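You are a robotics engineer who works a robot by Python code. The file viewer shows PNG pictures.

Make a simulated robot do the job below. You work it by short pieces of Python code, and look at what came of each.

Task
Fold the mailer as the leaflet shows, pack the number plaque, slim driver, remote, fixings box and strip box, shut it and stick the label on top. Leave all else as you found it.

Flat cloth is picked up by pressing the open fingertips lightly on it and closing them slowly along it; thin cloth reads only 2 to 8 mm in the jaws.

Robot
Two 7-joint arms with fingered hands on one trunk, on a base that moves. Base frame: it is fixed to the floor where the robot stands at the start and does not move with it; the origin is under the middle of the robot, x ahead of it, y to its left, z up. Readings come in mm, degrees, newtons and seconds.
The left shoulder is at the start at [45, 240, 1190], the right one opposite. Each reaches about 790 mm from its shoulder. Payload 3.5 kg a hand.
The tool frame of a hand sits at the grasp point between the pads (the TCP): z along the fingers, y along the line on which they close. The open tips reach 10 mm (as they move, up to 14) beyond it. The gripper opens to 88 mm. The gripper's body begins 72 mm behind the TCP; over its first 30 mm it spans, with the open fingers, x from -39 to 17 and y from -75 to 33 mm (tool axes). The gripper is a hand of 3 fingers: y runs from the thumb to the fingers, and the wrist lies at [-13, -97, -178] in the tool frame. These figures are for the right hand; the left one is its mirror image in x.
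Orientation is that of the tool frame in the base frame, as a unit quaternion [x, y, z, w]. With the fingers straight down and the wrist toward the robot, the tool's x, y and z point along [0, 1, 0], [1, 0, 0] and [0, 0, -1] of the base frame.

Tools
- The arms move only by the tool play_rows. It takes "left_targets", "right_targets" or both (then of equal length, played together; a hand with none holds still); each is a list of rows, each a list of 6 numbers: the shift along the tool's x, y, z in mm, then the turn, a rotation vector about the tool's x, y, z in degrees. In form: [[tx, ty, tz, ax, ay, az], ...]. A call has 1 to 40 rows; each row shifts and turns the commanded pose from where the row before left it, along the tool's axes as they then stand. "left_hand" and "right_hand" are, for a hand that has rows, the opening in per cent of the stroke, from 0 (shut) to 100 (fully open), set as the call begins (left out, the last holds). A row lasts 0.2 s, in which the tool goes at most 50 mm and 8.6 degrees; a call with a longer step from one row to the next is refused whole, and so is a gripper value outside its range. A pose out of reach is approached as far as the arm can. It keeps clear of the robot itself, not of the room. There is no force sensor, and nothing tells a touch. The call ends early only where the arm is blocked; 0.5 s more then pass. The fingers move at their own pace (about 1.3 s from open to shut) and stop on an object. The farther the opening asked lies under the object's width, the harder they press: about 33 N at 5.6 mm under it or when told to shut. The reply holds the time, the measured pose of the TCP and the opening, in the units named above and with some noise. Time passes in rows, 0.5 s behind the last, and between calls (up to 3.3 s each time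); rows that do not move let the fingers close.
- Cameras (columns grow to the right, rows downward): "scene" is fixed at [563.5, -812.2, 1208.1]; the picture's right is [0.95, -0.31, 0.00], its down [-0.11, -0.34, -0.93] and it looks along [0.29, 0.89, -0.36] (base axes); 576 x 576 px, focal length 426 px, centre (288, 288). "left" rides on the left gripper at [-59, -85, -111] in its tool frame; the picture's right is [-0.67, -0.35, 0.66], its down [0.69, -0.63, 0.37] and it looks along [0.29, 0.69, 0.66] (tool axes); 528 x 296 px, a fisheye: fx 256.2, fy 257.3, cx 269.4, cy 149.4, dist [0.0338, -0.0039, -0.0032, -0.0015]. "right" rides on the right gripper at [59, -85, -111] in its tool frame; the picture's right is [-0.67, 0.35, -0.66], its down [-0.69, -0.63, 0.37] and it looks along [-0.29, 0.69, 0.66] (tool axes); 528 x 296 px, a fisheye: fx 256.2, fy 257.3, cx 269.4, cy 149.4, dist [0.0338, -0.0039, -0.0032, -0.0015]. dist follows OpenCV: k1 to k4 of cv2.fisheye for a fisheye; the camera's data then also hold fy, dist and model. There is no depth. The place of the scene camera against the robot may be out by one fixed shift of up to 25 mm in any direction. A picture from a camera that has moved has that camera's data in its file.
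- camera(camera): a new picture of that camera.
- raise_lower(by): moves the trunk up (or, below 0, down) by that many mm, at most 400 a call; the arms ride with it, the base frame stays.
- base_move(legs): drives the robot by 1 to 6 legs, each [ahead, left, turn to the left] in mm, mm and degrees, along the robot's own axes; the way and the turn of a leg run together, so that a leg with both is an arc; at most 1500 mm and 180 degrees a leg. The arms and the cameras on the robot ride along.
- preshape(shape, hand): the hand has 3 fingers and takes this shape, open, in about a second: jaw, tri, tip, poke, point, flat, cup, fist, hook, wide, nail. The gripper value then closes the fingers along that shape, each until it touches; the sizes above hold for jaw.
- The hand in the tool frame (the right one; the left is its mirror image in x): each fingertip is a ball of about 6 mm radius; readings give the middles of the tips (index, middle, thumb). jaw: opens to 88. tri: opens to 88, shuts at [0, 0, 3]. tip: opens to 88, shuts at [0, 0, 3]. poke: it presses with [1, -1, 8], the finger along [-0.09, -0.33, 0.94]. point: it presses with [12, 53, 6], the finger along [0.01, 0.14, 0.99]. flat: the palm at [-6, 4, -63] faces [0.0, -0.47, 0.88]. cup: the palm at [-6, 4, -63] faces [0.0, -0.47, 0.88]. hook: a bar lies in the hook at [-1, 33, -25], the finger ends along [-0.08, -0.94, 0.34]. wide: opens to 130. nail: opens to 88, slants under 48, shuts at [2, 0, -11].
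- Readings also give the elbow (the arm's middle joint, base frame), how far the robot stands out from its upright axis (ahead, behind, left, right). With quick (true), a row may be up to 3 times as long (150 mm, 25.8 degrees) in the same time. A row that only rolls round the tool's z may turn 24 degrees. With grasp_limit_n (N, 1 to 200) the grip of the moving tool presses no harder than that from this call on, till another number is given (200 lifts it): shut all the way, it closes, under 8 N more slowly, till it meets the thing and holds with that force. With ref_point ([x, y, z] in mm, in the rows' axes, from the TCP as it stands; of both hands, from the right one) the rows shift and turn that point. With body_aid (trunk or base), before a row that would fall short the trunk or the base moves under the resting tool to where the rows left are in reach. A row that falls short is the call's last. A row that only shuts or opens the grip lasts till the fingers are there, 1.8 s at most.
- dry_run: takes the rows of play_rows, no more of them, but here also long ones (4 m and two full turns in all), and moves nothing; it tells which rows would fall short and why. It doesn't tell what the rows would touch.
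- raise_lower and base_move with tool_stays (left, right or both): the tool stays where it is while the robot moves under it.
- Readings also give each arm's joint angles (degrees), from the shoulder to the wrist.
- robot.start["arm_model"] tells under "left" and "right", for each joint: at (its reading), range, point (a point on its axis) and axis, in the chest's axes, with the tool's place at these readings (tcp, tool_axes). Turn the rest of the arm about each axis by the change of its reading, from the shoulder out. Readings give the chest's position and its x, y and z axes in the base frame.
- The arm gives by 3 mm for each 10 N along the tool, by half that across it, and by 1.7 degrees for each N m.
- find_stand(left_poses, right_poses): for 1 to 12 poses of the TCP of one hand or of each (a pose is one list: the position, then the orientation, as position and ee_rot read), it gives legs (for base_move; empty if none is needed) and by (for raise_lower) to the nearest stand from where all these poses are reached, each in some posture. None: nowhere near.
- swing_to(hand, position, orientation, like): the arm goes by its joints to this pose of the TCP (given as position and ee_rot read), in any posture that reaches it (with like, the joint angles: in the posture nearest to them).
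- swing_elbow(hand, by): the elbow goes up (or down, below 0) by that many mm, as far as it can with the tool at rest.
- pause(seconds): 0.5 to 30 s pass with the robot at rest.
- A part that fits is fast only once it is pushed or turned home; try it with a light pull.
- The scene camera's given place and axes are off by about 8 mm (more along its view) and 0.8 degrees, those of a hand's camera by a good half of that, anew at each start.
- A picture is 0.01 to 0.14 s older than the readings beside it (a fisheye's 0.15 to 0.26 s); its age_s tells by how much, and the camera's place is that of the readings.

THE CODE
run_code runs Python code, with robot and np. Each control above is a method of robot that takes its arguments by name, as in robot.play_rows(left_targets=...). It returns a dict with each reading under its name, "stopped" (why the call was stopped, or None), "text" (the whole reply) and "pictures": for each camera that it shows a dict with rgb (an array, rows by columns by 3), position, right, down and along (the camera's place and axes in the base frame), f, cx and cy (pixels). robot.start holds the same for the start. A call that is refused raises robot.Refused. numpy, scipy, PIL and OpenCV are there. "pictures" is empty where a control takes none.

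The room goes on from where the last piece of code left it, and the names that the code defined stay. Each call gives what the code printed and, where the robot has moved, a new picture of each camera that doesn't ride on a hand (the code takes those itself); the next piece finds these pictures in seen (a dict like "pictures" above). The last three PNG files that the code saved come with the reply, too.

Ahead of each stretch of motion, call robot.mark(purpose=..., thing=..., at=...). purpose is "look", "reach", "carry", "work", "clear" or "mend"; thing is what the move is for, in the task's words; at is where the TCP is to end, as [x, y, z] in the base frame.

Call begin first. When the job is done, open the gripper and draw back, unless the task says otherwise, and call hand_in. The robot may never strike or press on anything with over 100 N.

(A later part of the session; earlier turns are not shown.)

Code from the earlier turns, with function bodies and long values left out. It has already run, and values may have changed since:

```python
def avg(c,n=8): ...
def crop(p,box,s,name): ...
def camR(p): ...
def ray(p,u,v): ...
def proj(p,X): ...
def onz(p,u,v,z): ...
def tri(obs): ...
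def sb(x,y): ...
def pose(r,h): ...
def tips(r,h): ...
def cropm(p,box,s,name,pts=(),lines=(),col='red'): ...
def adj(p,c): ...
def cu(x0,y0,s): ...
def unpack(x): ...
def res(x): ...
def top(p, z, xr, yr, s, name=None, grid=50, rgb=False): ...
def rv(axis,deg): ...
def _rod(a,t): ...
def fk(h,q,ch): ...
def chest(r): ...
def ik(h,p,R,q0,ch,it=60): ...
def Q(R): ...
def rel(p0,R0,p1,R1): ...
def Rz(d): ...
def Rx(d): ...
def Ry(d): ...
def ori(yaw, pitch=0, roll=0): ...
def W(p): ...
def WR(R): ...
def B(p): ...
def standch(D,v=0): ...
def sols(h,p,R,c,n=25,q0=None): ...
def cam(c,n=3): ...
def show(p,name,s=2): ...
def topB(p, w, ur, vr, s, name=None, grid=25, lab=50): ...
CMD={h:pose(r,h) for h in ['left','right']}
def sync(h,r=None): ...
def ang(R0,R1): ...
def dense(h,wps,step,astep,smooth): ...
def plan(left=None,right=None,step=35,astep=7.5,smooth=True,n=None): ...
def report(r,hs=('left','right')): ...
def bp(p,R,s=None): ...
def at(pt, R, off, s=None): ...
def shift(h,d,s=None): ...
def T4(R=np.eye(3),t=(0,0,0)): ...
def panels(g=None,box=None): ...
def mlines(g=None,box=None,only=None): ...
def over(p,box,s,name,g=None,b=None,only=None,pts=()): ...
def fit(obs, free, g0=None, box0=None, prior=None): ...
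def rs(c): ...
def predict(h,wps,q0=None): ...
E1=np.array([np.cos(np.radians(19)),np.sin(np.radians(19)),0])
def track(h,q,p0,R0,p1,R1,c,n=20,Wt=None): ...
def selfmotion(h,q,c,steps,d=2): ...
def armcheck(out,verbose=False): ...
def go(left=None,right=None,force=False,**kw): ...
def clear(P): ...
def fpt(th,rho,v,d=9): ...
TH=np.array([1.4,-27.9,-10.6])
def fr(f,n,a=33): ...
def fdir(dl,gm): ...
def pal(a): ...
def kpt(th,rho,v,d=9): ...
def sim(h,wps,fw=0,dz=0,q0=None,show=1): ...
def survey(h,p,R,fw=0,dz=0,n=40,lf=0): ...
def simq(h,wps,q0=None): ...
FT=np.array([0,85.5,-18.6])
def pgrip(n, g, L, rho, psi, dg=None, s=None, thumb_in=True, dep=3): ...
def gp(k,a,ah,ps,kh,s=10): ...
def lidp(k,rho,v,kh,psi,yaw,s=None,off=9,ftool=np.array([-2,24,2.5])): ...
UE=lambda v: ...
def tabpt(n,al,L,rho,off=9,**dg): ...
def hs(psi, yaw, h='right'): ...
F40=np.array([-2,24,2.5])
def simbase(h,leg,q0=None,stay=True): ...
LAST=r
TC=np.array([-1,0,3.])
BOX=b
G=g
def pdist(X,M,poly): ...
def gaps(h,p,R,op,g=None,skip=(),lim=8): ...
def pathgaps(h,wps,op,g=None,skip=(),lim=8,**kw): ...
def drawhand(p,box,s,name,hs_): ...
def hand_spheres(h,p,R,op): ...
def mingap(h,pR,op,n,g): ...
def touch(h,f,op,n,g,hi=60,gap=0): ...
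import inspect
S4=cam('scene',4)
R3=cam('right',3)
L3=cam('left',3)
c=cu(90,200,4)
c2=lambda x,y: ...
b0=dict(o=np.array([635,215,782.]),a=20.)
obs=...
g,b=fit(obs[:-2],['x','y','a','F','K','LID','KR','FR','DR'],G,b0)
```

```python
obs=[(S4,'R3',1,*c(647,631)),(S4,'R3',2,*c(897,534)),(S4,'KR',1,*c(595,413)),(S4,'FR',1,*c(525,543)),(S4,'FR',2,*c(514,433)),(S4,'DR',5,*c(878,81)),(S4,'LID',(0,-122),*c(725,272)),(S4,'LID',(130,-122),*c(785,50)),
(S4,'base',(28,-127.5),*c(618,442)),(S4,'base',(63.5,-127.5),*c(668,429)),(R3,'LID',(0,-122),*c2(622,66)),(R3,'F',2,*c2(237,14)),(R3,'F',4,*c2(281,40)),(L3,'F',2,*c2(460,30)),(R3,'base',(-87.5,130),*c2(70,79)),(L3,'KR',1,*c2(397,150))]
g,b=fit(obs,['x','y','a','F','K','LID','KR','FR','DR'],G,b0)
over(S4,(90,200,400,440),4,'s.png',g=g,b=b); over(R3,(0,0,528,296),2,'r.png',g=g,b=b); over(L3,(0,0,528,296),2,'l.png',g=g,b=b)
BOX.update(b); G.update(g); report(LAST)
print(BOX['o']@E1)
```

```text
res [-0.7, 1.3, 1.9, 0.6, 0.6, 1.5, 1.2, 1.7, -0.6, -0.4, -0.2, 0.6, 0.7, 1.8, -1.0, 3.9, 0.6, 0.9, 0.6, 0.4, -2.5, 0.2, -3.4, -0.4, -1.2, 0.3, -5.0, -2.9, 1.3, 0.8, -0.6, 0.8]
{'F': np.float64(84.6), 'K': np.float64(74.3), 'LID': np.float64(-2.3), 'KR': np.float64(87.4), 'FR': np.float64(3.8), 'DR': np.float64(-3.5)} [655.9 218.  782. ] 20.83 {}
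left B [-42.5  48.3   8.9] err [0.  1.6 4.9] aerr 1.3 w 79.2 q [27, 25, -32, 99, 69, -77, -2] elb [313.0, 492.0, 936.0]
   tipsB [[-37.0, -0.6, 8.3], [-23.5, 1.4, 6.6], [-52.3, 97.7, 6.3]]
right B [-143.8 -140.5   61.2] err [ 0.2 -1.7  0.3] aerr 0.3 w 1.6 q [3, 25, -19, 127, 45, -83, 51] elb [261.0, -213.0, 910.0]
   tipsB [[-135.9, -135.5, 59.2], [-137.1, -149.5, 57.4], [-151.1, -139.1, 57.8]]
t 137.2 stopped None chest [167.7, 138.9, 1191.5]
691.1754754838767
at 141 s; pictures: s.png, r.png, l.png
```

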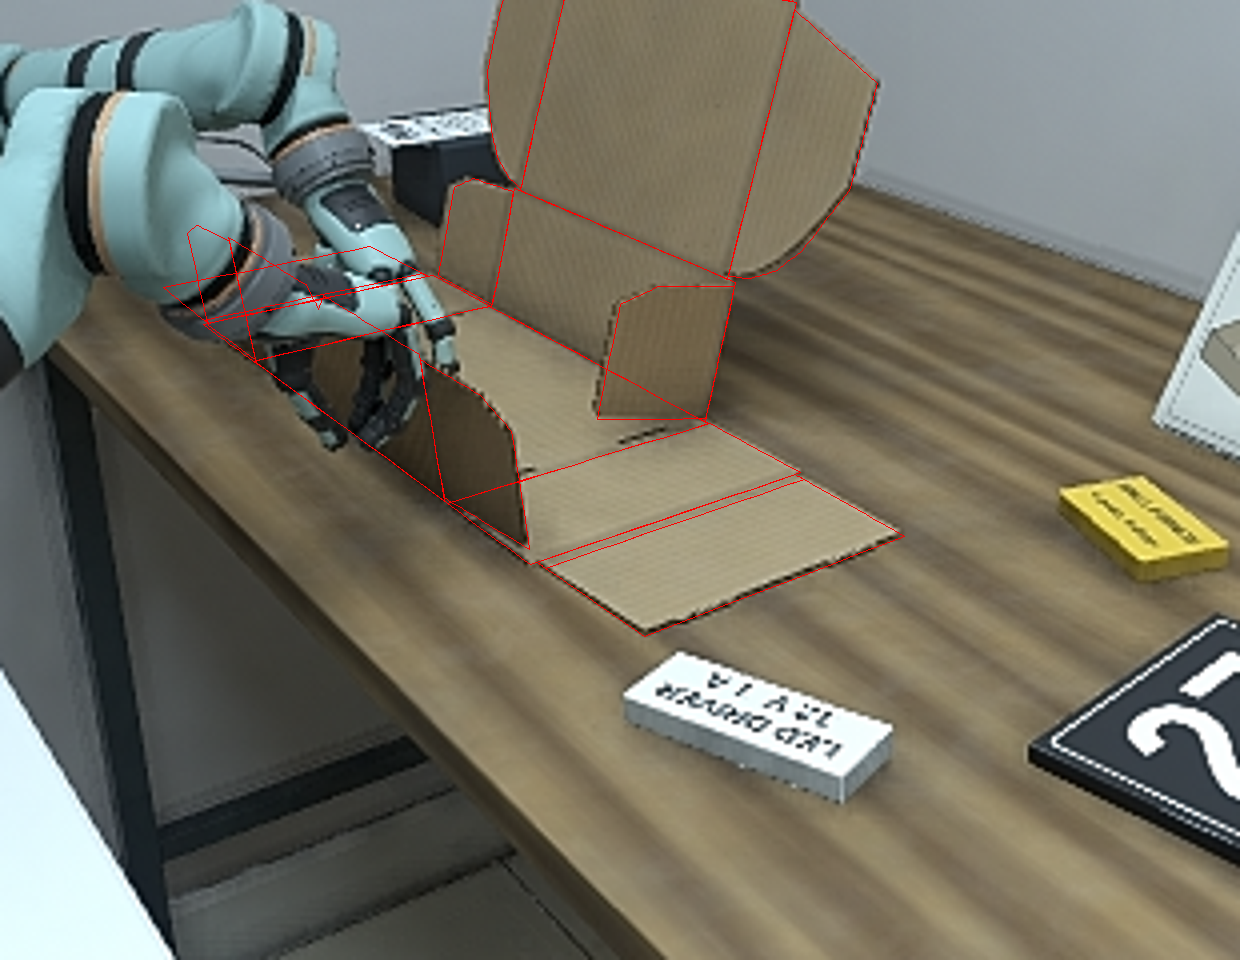

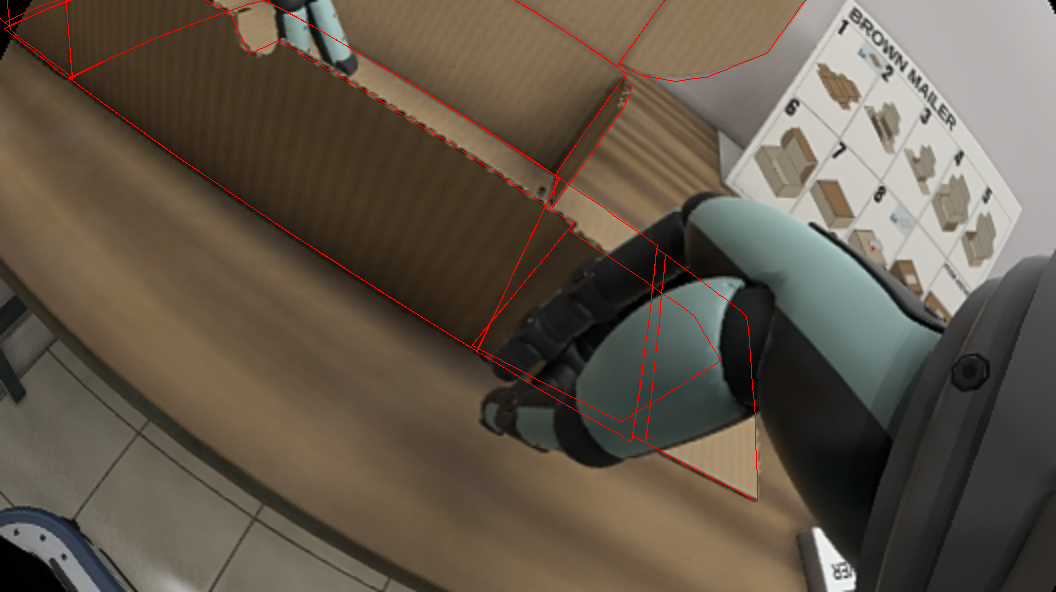

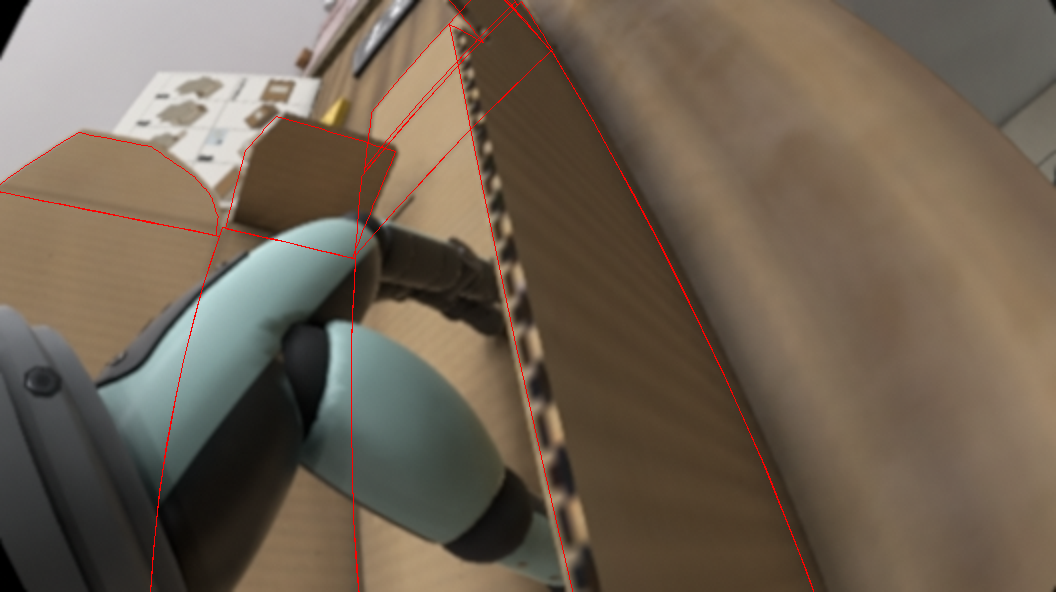

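```python
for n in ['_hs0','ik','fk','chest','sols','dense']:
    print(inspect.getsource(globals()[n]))
for op in (0,40,100):
    print(op,[(nm,c.round().tolist(),r_) for c,r_,nm in hand_spheres('right',np.zeros(3),np.eye(3),op)])
print(robot.start['arm_model']['right'])
print(LAST['text'])
print(TC,F40,TH,FT)
```

```text
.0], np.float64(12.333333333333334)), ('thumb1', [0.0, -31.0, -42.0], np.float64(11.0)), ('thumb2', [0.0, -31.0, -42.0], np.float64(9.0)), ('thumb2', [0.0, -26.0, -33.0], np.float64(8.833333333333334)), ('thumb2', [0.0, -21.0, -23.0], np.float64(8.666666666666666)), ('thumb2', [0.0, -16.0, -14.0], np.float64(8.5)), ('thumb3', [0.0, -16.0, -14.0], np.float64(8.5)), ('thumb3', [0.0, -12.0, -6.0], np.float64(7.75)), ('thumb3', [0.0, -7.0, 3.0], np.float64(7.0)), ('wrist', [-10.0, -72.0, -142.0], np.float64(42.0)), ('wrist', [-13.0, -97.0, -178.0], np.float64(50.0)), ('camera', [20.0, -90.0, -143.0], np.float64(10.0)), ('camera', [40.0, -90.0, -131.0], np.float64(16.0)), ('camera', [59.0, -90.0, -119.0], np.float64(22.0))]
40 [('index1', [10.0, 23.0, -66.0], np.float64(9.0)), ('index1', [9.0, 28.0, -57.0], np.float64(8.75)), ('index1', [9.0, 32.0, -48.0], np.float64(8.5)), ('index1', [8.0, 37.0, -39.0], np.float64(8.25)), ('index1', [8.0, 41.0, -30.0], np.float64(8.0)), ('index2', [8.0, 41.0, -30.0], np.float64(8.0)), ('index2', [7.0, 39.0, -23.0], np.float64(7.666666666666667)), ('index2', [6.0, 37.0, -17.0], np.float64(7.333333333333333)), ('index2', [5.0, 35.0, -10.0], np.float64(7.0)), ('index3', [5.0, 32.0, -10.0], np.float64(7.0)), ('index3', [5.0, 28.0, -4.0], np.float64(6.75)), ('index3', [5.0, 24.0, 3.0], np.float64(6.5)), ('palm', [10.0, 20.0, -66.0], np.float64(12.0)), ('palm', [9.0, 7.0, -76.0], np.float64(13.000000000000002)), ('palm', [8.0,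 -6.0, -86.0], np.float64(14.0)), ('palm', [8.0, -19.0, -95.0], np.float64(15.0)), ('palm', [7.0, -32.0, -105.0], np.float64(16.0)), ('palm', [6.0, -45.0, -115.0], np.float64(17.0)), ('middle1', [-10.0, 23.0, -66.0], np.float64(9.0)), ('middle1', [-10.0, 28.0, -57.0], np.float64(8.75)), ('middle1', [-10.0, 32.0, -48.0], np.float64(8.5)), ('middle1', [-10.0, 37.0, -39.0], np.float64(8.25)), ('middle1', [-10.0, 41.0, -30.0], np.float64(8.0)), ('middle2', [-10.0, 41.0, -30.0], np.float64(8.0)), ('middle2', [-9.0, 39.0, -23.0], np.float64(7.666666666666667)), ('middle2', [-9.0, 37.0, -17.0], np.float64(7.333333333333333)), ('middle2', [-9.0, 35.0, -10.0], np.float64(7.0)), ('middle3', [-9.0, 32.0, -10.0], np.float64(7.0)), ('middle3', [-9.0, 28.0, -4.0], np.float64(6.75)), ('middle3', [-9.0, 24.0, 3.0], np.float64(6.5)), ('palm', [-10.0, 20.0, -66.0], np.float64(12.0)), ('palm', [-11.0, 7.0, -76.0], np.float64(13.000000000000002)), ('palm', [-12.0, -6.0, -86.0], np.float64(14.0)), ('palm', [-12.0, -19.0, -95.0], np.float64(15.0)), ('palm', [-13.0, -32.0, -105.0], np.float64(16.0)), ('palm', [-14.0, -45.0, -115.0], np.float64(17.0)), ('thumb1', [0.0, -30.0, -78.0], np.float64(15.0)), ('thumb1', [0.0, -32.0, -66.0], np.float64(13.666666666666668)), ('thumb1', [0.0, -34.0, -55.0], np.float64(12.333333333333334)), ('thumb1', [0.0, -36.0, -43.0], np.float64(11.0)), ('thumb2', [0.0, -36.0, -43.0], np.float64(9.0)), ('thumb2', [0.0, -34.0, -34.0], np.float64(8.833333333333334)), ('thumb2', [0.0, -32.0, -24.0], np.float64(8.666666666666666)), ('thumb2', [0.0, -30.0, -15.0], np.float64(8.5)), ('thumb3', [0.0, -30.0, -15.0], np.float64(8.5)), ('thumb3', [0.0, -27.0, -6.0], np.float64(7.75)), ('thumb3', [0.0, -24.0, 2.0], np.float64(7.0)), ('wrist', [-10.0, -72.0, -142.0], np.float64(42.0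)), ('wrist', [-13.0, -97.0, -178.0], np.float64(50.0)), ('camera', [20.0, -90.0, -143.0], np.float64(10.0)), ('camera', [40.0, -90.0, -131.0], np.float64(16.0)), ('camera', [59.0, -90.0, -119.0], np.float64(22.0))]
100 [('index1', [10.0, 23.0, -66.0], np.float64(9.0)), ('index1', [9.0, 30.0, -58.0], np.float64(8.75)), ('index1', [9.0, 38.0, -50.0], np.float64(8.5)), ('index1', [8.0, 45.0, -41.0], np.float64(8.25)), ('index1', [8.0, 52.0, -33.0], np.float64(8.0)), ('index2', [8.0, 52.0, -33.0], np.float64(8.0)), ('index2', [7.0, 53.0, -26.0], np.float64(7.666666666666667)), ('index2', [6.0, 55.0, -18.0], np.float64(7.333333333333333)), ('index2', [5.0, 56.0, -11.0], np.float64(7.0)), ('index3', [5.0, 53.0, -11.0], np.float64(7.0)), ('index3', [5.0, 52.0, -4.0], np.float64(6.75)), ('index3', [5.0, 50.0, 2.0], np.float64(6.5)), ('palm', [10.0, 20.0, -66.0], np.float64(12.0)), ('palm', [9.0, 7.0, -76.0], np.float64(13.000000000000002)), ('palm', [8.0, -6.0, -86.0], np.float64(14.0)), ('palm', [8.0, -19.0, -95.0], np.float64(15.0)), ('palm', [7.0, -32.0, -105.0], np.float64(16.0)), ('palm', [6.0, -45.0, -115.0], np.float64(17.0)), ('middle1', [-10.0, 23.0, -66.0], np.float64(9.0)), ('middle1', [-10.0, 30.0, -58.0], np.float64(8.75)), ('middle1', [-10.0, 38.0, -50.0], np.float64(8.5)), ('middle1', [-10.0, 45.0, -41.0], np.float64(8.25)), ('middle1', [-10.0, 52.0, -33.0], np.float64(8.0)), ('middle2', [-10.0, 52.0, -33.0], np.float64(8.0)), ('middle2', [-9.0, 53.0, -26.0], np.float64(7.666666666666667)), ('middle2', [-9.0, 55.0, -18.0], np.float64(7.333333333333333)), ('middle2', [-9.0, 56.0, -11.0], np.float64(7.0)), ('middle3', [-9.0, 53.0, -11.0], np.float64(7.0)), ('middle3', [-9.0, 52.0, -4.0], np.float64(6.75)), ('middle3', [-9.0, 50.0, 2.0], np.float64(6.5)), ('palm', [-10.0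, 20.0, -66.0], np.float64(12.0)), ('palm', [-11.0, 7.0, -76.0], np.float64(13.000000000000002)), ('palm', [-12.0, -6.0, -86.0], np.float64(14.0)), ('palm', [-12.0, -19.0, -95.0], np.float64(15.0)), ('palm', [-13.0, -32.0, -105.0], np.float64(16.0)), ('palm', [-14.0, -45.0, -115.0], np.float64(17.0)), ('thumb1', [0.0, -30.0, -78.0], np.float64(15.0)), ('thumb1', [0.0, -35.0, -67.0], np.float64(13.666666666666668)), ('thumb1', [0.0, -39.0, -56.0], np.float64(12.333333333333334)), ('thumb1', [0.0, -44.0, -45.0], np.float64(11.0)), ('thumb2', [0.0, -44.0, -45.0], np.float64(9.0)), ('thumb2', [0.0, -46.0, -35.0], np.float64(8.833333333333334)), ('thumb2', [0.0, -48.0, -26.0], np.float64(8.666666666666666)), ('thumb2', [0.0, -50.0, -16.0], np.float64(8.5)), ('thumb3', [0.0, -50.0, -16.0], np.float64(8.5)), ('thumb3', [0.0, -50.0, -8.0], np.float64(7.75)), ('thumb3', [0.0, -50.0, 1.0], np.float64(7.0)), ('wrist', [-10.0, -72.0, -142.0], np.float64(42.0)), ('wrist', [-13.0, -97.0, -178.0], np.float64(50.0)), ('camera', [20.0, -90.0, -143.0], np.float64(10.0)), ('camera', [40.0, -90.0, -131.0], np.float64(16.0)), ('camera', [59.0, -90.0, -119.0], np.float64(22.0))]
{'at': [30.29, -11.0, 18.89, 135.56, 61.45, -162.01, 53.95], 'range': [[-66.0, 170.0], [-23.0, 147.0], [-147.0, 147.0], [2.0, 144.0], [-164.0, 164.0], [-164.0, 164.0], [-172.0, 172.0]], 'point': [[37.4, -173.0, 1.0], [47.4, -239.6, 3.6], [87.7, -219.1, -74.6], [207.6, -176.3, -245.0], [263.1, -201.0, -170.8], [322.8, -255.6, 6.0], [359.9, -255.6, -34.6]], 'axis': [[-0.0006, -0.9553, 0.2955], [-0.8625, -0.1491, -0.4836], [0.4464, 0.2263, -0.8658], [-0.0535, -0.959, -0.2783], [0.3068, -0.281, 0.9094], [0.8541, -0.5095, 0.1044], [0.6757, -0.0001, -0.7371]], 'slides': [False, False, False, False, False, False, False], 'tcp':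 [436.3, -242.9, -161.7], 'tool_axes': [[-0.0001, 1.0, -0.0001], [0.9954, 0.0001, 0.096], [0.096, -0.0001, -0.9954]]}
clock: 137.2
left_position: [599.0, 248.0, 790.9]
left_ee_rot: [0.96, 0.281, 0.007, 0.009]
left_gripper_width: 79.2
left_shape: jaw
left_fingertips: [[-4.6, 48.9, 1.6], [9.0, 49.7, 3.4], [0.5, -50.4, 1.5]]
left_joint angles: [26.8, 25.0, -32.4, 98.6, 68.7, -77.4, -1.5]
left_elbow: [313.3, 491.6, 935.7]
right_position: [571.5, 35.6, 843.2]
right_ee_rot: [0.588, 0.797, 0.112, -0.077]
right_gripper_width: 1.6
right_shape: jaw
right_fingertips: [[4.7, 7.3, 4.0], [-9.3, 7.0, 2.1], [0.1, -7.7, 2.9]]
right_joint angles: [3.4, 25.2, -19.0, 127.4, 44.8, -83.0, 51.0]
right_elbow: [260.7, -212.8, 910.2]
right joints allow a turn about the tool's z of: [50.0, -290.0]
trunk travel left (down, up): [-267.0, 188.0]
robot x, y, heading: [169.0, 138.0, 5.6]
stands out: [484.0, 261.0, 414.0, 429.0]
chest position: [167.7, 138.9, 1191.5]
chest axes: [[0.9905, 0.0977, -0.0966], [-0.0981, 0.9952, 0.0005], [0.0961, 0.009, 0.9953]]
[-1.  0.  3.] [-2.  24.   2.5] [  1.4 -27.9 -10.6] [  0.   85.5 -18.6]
at 141 s; pictures: none, as the robot has not moved
```

```python
def tipy(op): return 6.5+0.435*op
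def sidept(k,a1,a2,a3,L,u,off=9.5):
    M=panels(dict(G,**{k+'1':a1,k+'2':a2,k+'3':a3}))[k+'3'][0]; sg=1 if k=='R' else -1
    return B((M@np.r_[L,sg*u,-off,1])[:3])
def tabpath(n='FR'):
    o=[]
    for al,yw in ((-10,15),(20,25),(50,45),(80,65),(105,78),(132,88)):
        o.append(at(tabpt(n,al,60,50,off=10,F=85),ori(yw,5),[-2,56,-11]))
    return o
def rollpath(op=70):
    ft=[-2,tipy(op),2.5]; o=[]
    for a1,a2,a3,L,u,yw,pt in ((-3,0,0,65,-60,50,42),(10,5,5,65,-55,52,42),(30,12,12,62,-40,60,38),(60,14,14,58,-20,70,28),(90,14,14,55,-5,78,18),(92,45,30,55,0,82,10),(91,80,35,57,0,85,5),(90,90,45,72,0,88,0)):
        o.append(at(sidept('R',a1,a2,a3,L,u),ori(yw,pt),ft))
    return o
def simpath(h,wps,c,q0,p0=None,verbose=False):
    q=np.array(q0,float); p,R,_,_=fk(h,q,c); save=CMD[h]; CMD[h]=(p,R) if p0 is None else p0; res=[]
    for w in wps:
        out,N=plan(**{h:[w]}); CMD[h]=w[:2]; m=[1e9,1e9,1e9]; em=0
        for p,R in zip(out[h][1],out[h][2]):
            q,e,P=ik(h,p,R,q,c); cab,wall=clear(np.array([P[3],P[5]])); m=np.minimum(m,[cab[0],cab[1],wall.min()]); em=max(em,e)
        res.append((q.copy(),P[3],m,em))
        if verbose: print('  ',q.round(),P[3].round(),m.round(),round(em,1))
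    CMD[h]=save; return res
BOX0=dict(BOX); c0=chest(LAST)
for (x,y,a) in ((603,203,0),(610,215,-10),(620,235,-20)):
  for dz in (0,90):
    BOX.update(o=np.array([x,y,782.]),a=a); c_=(c0[0]+[0,0,dz],c0[1]); print(x,y,a,dz)
    q,e,P=ik('right',*CMD['right'],np.array(LAST['right_joint angles']),c_)
    r_=simpath('right',tabpath()+rollpath(),c_,q)
    print('  cab',[int(s[2][0]) for s in r_],'wr',int(min(s[2][1] for s in r_)),'e',round(max(s[3] for s in r_),1),'J4',[int(s[0][3]) for s in r_]); print('  ',r_[5][0].round(),r_[6][0].round(),r_[-1][0].round())
BOX.update(BOX0)
```

```text
603 203 0 0
  cab [121, 99, 43, 43, 70, 72, 48, 82, 61, 65, 131, 138, 127, 127] wr 15 e 0.2 J4 [142, 139, 132, 121, 113, 109, 89, 99, 110, 119, 117, 111, 105, 100]
   [ 31.  52. -46. 109.  95. -61. -23.] [-17.  33.  -4.  90. 145. -54. -99.] [ 53.  49. -65. 100.  96. -55. -16.]
603 203 0 90
  cab [143, 149, 115, 117, 156, 168, 111, 122, 120, 128, 183, 230, 223, 222] wr 15 e 0.2 J4 [124, 122, 116, 106, 99, 94, 62, 76, 93, 106, 106, 100, 92, 86]
   [ 39.  50. -68.  95.  98. -39. -41.] [  -6.   30.  -12.   62.  161.  -64. -116.] [ 58.  43. -86.  86. 101. -33. -32.]
610 215 -10 0
  cab [121, 161, 72, 39, 40, 53, 49, 88, 124, 174, 220, 286, 325, 325] wr 83 e 0.3 J4 [140, 141, 137, 128, 121, 116, 102, 112, 125, 132, 127, 117, 110, 105]
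   [ 28.  49. -47. 117.  78. -59.  -3.] [ -4.  64. -59. 102.  47.  46. -33.] [ 100.   41. -130.  105.  163.    7.  -73.]
610 215 -10 90
  cab [143, 213, 126, 109, 115, 135, 124, 124, 157, 205, 143, 136, 135, 135] wr 83 e 0.2 J4 [122, 123, 120, 113, 106, 101, 76, 90, 107, 118, 114, 105, 97, 91]
   [ 32.  48. -63. 102.  73. -38. -14.] [  6.  52. -73.  77.  39.  61. -30.] [ 37.  36. -56.  91.  76. -54. -11.]
620 235 -20 0
  cab [121, 229, 145, 73, 50, 50, 48, 133, 94, 48, 40, 46, 62, 68] wr 162 e 0.1 J4 [131, 136, 137, 132, 126, 120, 108, 119, 133, 140, 132, 121, 113, 108]
   [ 23.  40. -45. 121.  61. -67.  16.] [-33.  33. -26. 108.  10.  23.  -9.] [ 38.  36. -50. 108.  68. -71.  20.]
620 235 -20 90
  cab [143, 290, 192, 119, 107, 107, 107, 160, 147, 123, 110, 111, 120, 127] wr 162 e 0.1 J4 [114, 119, 120, 116, 110, 105, 83, 96, 114, 125, 120, 109, 100, 94]
   [ 21.  38. -53. 106.  53. -49.   5.] [-21.  30. -34.  83.  11.  40. -17.] [ 33.  31. -54.  94.  60. -57.   7.]
at 141 s; pictures: none, as the robot has not moved
```

```python
robot.mark(purpose='mend',thing='mailer (new hold on its front wall)',at=[599,248,900])
r=robot.raise_lower(by=110); LAST=r; print(r['text'][:200]); sync('left'); sync('right'); report(r)
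NEW=dict(o=np.array([605,200,782.]),a=-10.)
def inbox(b,f):
    old=dict(BOX); BOX.update(b)
    try: return f()
    finally: BOX.update(old)
pw=[-87.5-45*np.cos(np.radians(G['F']))-1.3,30,45]
Lup=at([pw[0],30,108],ori(0),[0,0,3]); Lg=at(pw,ori(0),[0,0,3])
Rpre=inbox(NEW,lambda: at(tabpt('FR',-14,60,50,off=10,F=85)+[0,0,75],ori(15,5),[-2,56,-11]))
print(Rpre[0])
go(left=[Lup,Lg],right=[Rpre],dry=True)
pathgaps('left',[Lup,Lg],40); pathgaps('right',[Rpre],100)
```

```text
clock: 142.5
left_position: [600.1, 248.2, 900.5]
left_ee_rot: [0.96, 0.281, 0.007, 0.008]
left_gripper_width: 79.2
left_shape: jaw
left_fingertips: [[-4.6, 48.9, 1.6], [9.9, 50.5, 2.1], [0.5, -50.4, 
left B [-41.4  48.1 118.5] err [0. 0. 0.] aerr 0.0 w 79.2 q [35, 34, -50, 92, 73, -61, 1] elb [339.0, 529.0, 1101.0]
   tipsB [[-35.9, -0.8, 117.8], [-21.4, 0.6, 117.5], [-51.2, 97.5, 116.0]]
right B [-144.5 -137.8  168.4] err [0. 0. 0.] aerr 0.0 w 1.6 q [5, 29, -24, 122, 45, -79, 54] elb [265.0, -229.0, 1035.0]
   tipsB [[-136.6, -132.9, 166.4], [-137.8, -146.8, 164.6], [-151.8, -136.4, 165.0]]
t 142.5 stopped None chest [144.8, 135.5, 1301.8]
[403.72071695  34.37836316 888.86011023]
left: cab 679/473 wall 118/366 elbow zmin 1011 wrist zmin 1008 end elb [ 248.  381. 1012.] q [ 14.   3. -44.  89.   6. -94.  94.] e 0.0
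right: cab 136/283 wall 719/589 elbow zmin 1022 wrist zmin 1058 end elb [  94. -194. 1036.] q [-25.  21. -44. 133.  -7. -81.  67.] e 0.0
DRY 13 every row is in reach
left fingertips at the last pose, as now bent (base frame): [[605.0, 225.0, 829.0], [601.0, 239.0, 828.0], [511.0, 195.0, 830.0]]
right fingertips at the last pose, as now bent (base frame): [[411.0, 40.0, 887.0], [412.0, 26.0, 888.0], [396.0, 34.0, 886.0]]
at 143 s; pictures: scene
```

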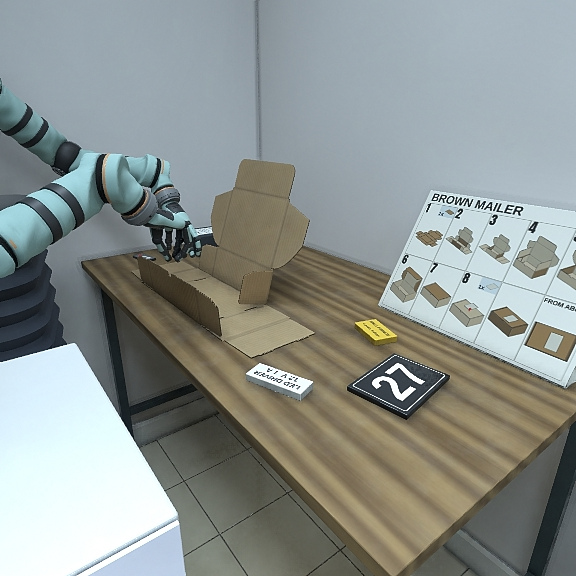

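```python
robot.mark(purpose='reach',thing='mailer front wall',at=Lg[0].round().tolist())
r=go(left=[Lup,Lg],right=[Rpre],lh=45,rh=100)
S5=cam('scene',4); L4=cam('left',3); R4=cam('right',3)
over(S5,(90,200,400,440),4,'s.png'); over(L4,(0,0,528,296),2,'l.png'); over(R4,(0,0,528,296),2,'r.png')
```

```text
left B [-95.1  31.1  51.4] err [-2.   1.1  3.4] aerr 0.1 w 39.7 q [17, 7, -48, 90, 11, -97, 99] elb [263.0, 399.0, 1019.0]
   tipsB [[-69.7, 26.6, 47.4], [-68.9, 40.2, 47.8], [-122.1, 30.2, 49.1]]
right B [-301.4  -82.8  106.3] err [-0.3 -0.8 -0.6] aerr 0.4 w 80.8 q [-25, 21, -44, 133, -7, -81, 67] elb [95.0, -194.0, 1039.0]
   tipsB [[-252.7, -91.7, 110.0], [-256.5, -105.9, 107.6], [-348.9, -68.5, 100.5]]
t 146.0 stopped None chest [142.5, 135.2, 1301.8]
at 147 s; pictures: scene, s.png, l.png, r.png
```

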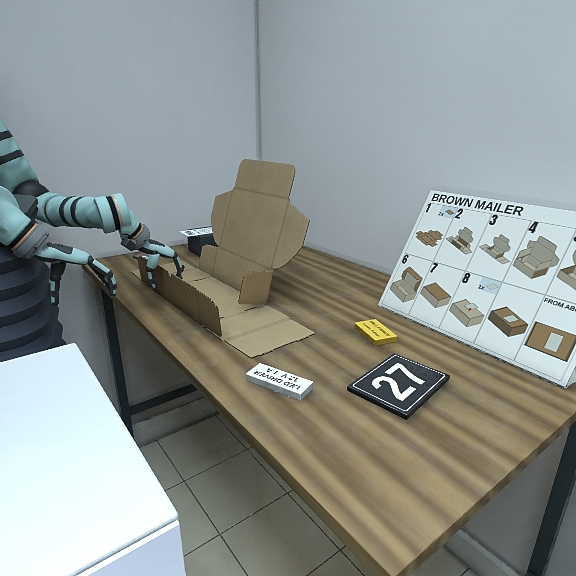

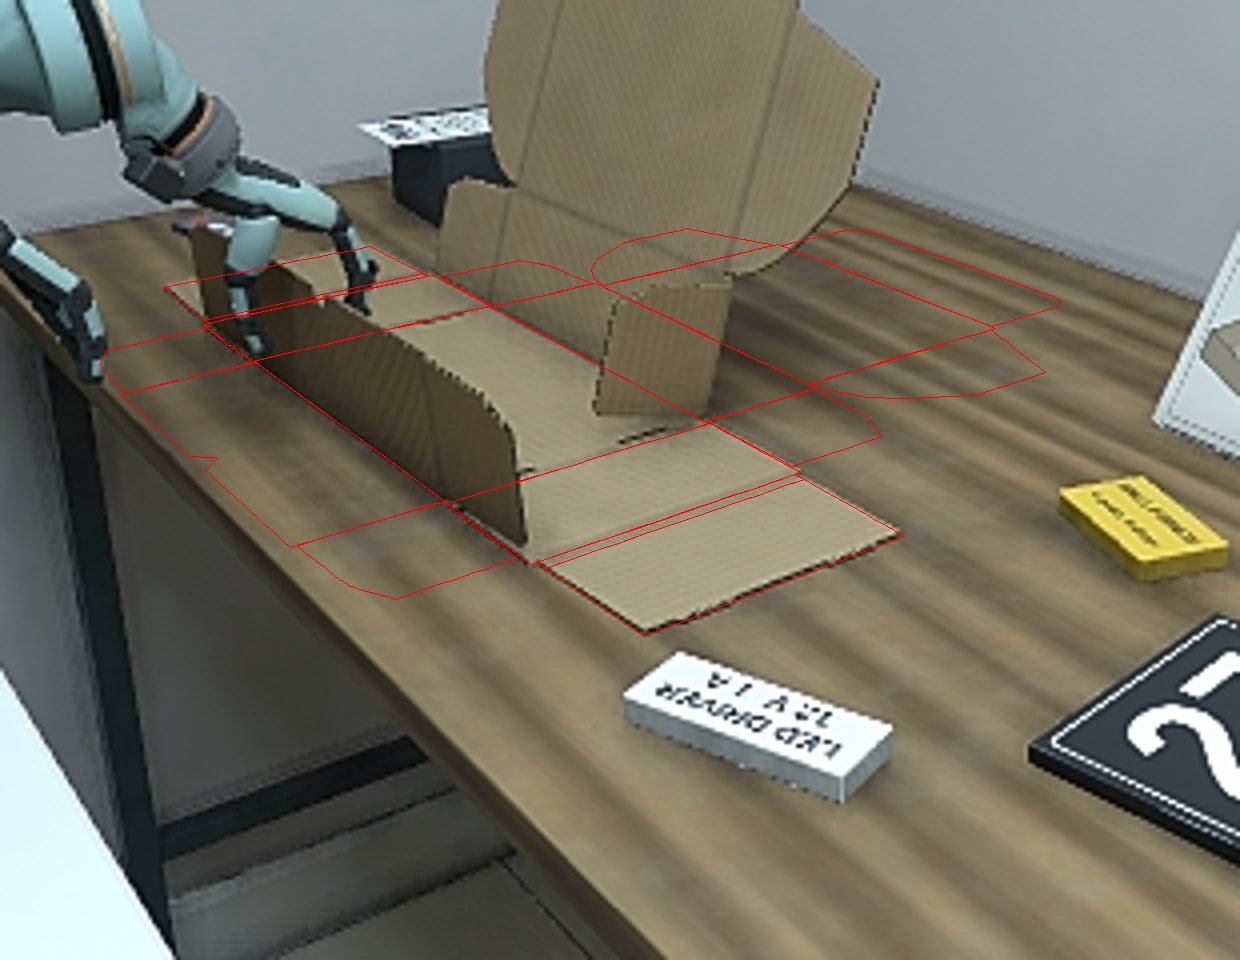

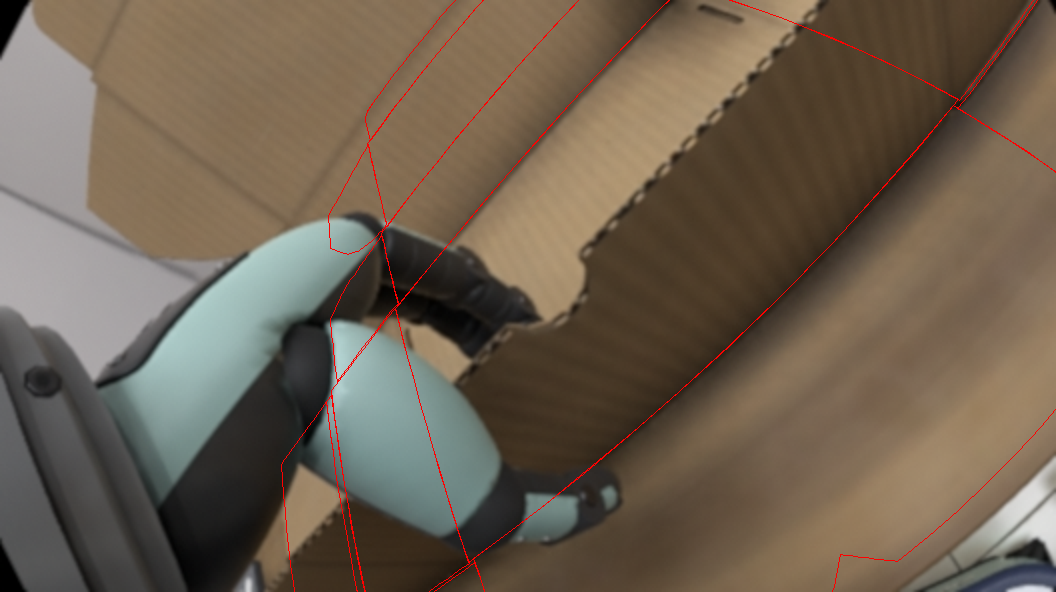

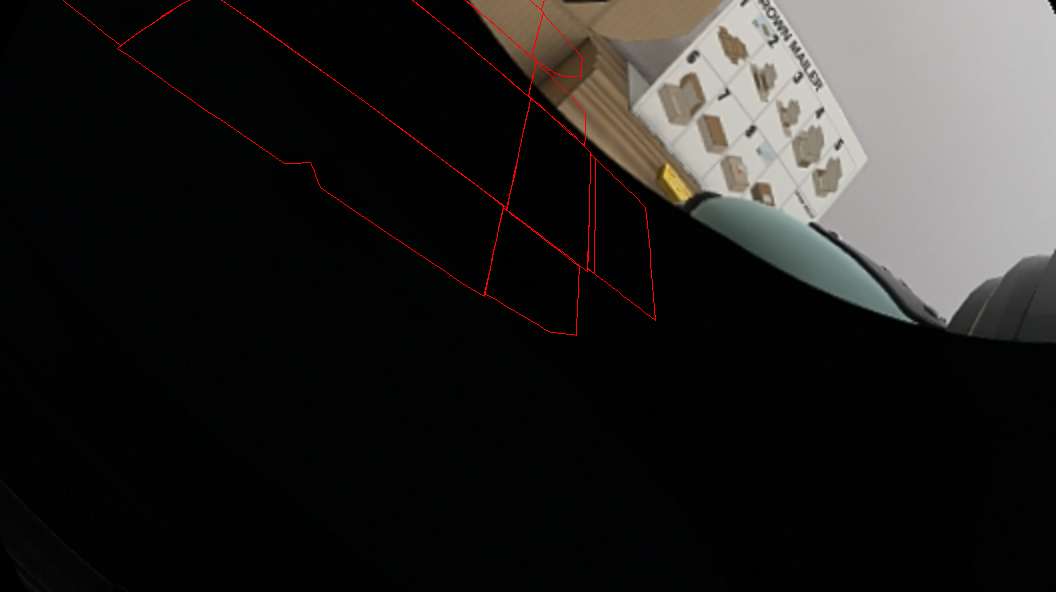

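```python
_over=over
def over(p,box,s,name,g=None,b=None,only=None,pts=()): _over(p,box,s,name,g=(G if g is None else g),b=b,only=only,pts=pts)
robot.mark(purpose='carry',thing='mailer',at=[531,230,830])
r=go(left=[shift('left',[1.5,0,-2])],lh=0,grasp_limit_n=30,hold=3)
LREL=(B(CMD['left'][0]),Rz(BOX['a']).T@CMD['left'][1])
MID=dict(o=np.array([622,205,782.]),a=3.)
Lm=inbox(MID,lambda:bp(*LREL))
Rm=inbox(MID,lambda:at(tabpt('FR',-16,60,50,off=10,F=85),ori(15,5),[-2,56,-11]))
print(Lm[0],Rm[0]); print(inbox(MID,lambda:gaps('right',*Rm,100,lim=30)))
go(left=[Lm],right=[Rm],dry=True)
```

```text
left B [-92.7  31.1  49.2] err [-1.2  1.1  3.2] aerr 0.2 w 11.5 q [17, 7, -48, 89, 11, -96, 99] elb [266.0, 401.0, 1015.0]
   tipsB [[-85.9, 26.3, 44.6], [-82.3, 39.3, 46.2], [-108.3, 30.9, 47.2]]
t 148.6 stopped None chest [142.5, 135.5, 1301.7]
[529.02181672 230.16839027 828.        ] [461.16764541  -0.87751936 813.69167415]
['FR:middle2 18']
left: cab 702/474 wall 151/421 elbow zmin 1019 wrist zmin 1006 end elb [ 253.  462. 1027.] q [ 17.  20. -55.  99.  17. -85.  87.] e 0.0
right: cab 143/248 wall 719/589 elbow zmin 1034 wrist zmin 982 end elb [ 176. -260. 1047.] q [-11.  35. -42. 116.   3. -58.  61.] e 0.0
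DRY 3 every row is in reach
left fingertips at the last pose, as now bent (base frame): [[534.0, 225.0, 825.0], [537.0, 239.0, 826.0], [513.0, 229.0, 827.0]]
right fingertips at the last pose, as now bent (base frame): [[507.0, 19.0, 818.0], [512.0, 5.0, 817.0], [414.0, -16.0, 810.0]]
at 149 s; pictures: scene
```

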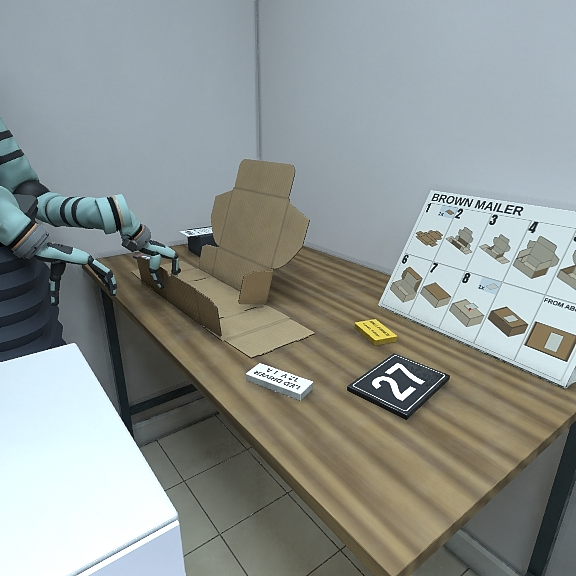

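```python
r=robot.camera(camera='left'); print(r['text'][:900])
L4=cam('left',3); over(L4,(0,0,528,296),2,'l.png')
```

```text
taken
at 151 s; pictures: l.png
```

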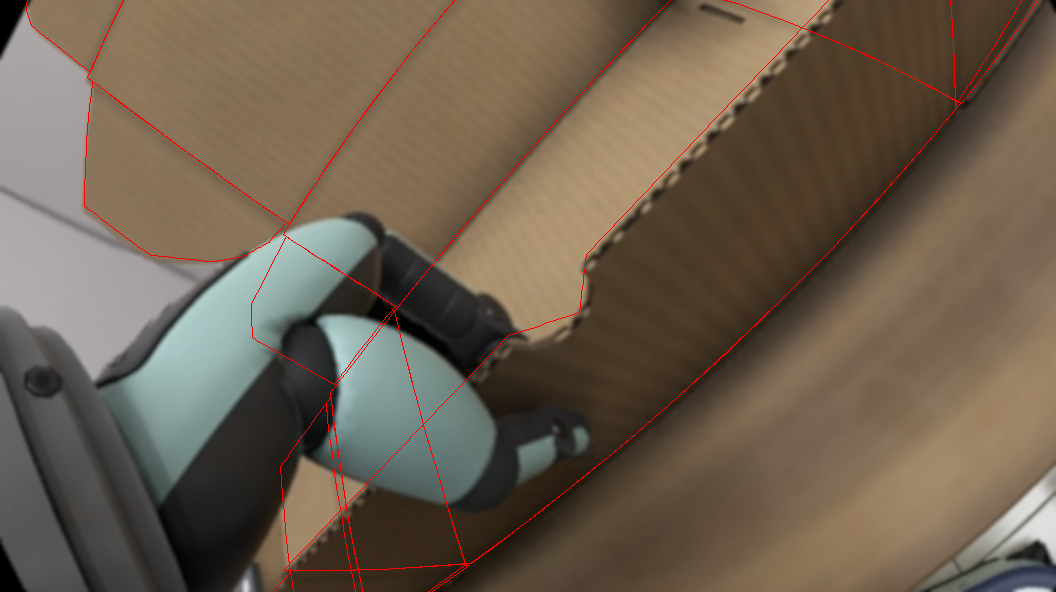

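```python
r=go(left=[Lm],right=[Rm],n=7,quiet=True)
BOX.update(MID); report(r)
S5=cam('scene',4); L4=cam('left',3); R4=cam('right',3)
over(S5,(90,200,400,440),4,'s.png'); over(L4,(0,0,528,296),2,'l.png'); over(R4,(0,0,528,296),2,'r.png')
```

```text
left B [-90.4  28.9  47.4] err [ 1.1 -1.1  1.4] aerr 0.1 w 0.2 q [16, 20, -55, 100, 16, -86, 87] elb [253.0, 463.0, 1027.0]
   tipsB [[-89.8, 23.5, 44.2], [-90.3, 40.5, 45.6], [-98.4, 28.0, 45.8]]
right B [-171.  -196.7   32. ] err [0.4 0.5 0.3] aerr 0.6 w 80.8 q [-12, 35, -42, 116, 3, -58, 61] elb [174.0, -258.0, 1046.0]
   tipsB [[-124.5, -179.7, 35.3], [-120.6, -193.9, 33.1], [-219.2, -208.6, 26.5]]
t 155.4 stopped None chest [142.7, 135.2, 1302.0]
at 157 s; pictures: scene, s.png, l.png, r.png
```

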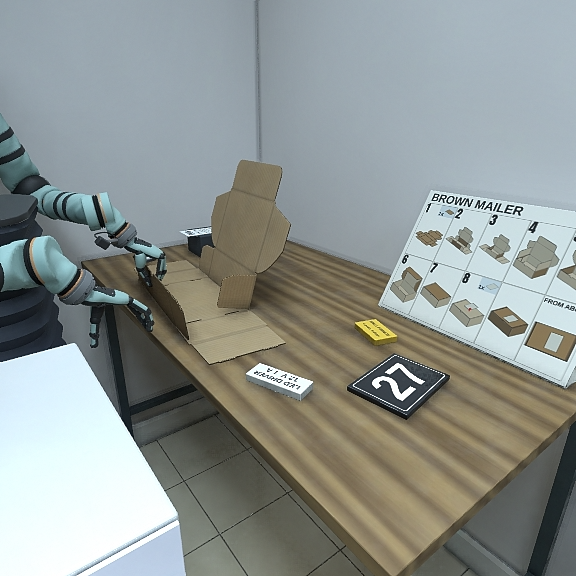

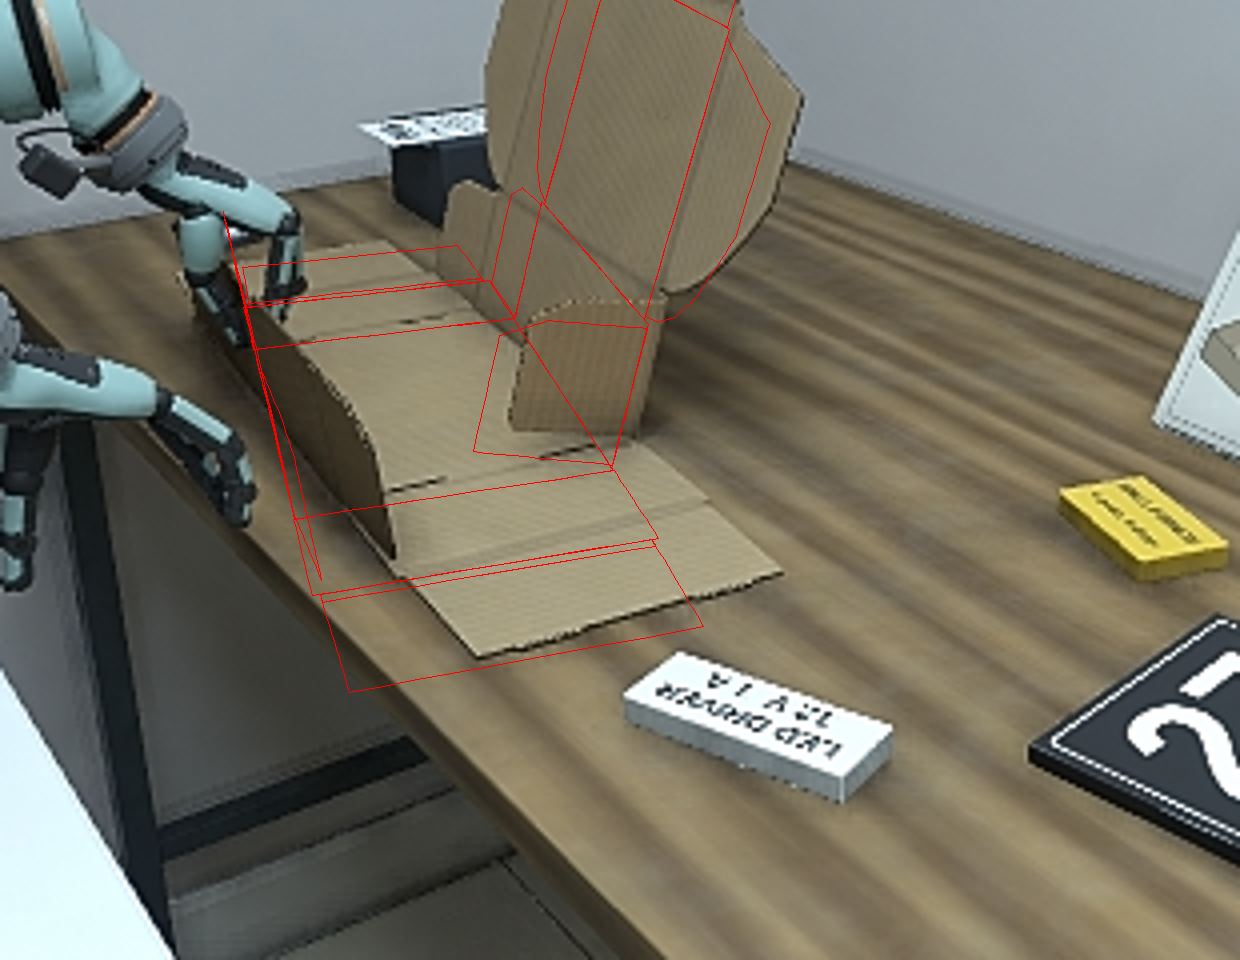

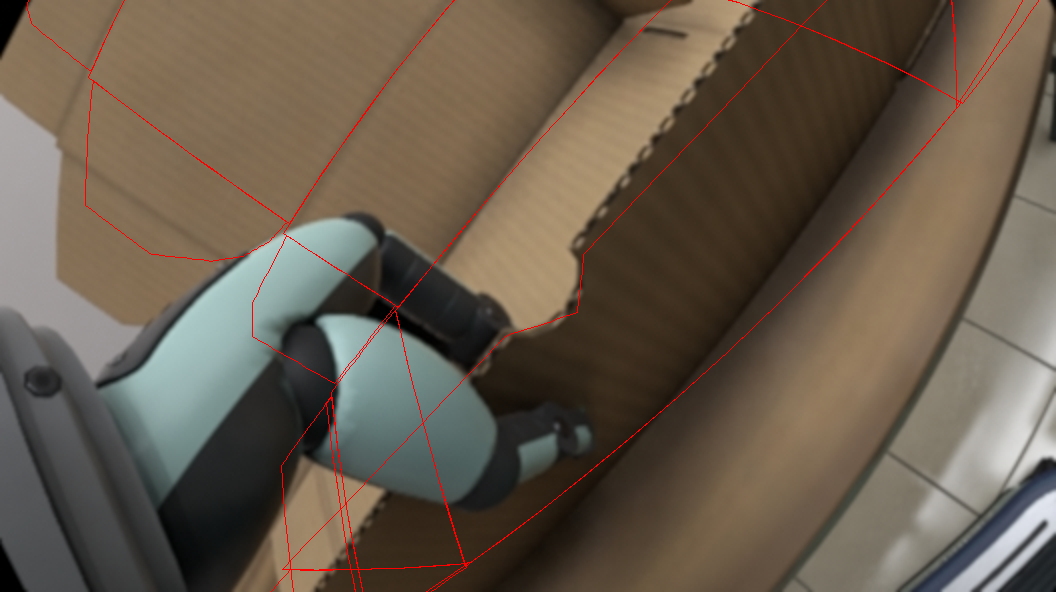

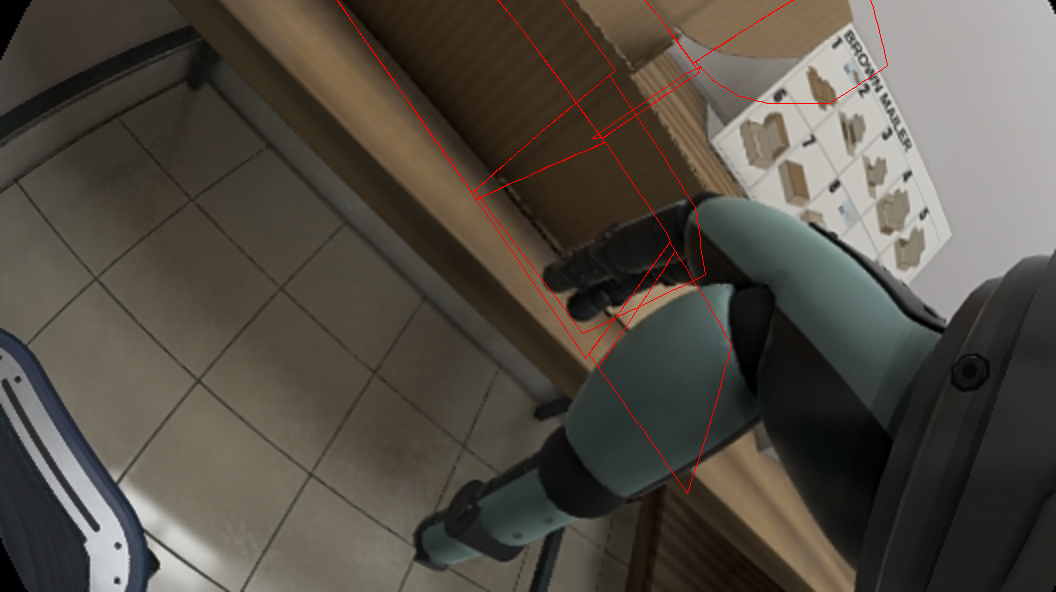

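```python
obs=[(S5,'R3',1,*c(478,657)),(S5,'R3',2,*c(783,573)),(S5,'KR',1,*c(509,430)),(S5,'FR',1,*c(393,559)),(S5,'DR',5,*c(804,98)),(S5,'LID',(0,-122),*c(663,291)),(S5,'L3',1,*c(385,241)),
(S5,'base',(28,-127.5),*c(541,458)),(S5,'base',(63.5,-127.5),*c(597,445)),(S5,'base',(-28,-127.5),*c(446,480)),(L4,'F',4,*c2(573,243)),(L4,'base',(-87.5,-130),*c2(900,78)),(L4,'LID',(167.5,122),*c2(58,143)),(R4,'base',(-87.5,-130),*c2(500,182)),(R4,'F',5,*c2(632,74))]
g,b=fit(obs,['x','y','a','F','K','LID','KR','FR','DR'],G,BOX)
BOX.update(b); G.update(g); report(LAST)
over(S5,(90,200,400,440),4,'s.png'); over(L4,(0,0,528,296),2,'l.png'); over(R4,(0,0,528,296),2,'r.png')
```

```text
res [-0.8, 1.3, 0.8, 0.6, -0.0, 0.0, 0.5, 1.5, -0.2, 0.7, 0.0, 1.2, 0.7, 0.6, -0.3, 0.6, -0.1, 0.7, 0.1, 0.4, 2.3, -2.1, -1.1, 2.5, 0.1, 0.7, -1.2, -2.7, 0.3, -2.9]
{'F': np.float64(83.7), 'K': np.float64(74.1), 'LID': np.float64(-2.7), 'KR': np.float64(89.5), 'FR': np.float64(1.9), 'DR': np.float64(-3.1)} [623.7 220.4 782. ] 12.64 {}
left B [-89.4  28.9  47.4] err [ 0.9 -1.3  1.4] aerr 0.1 w 0.2 q [16, 20, -55, 100, 16, -86, 87] elb [253.0, 463.0, 1027.0]
   tipsB [[-89.7, 23.5, 44.2], [-87.4, 40.4, 45.6], [-97.4, 29.4, 45.8]]
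right B [-206.6 -180.    32. ] err [0.4 0.4 0.3] aerr 0.6 w 80.8 q [-12, 35, -42, 116, 3, -58, 61] elb [174.0, -258.0, 1046.0]
   tipsB [[-157.9, -171.0, 35.3], [-156.5, -185.6, 33.1], [-256.1, -183.6, 26.5]]
t 155.4 stopped None chest [142.7, 135.2, 1302.0]
at 157 s; pictures: s.png, l.png, r.png
```

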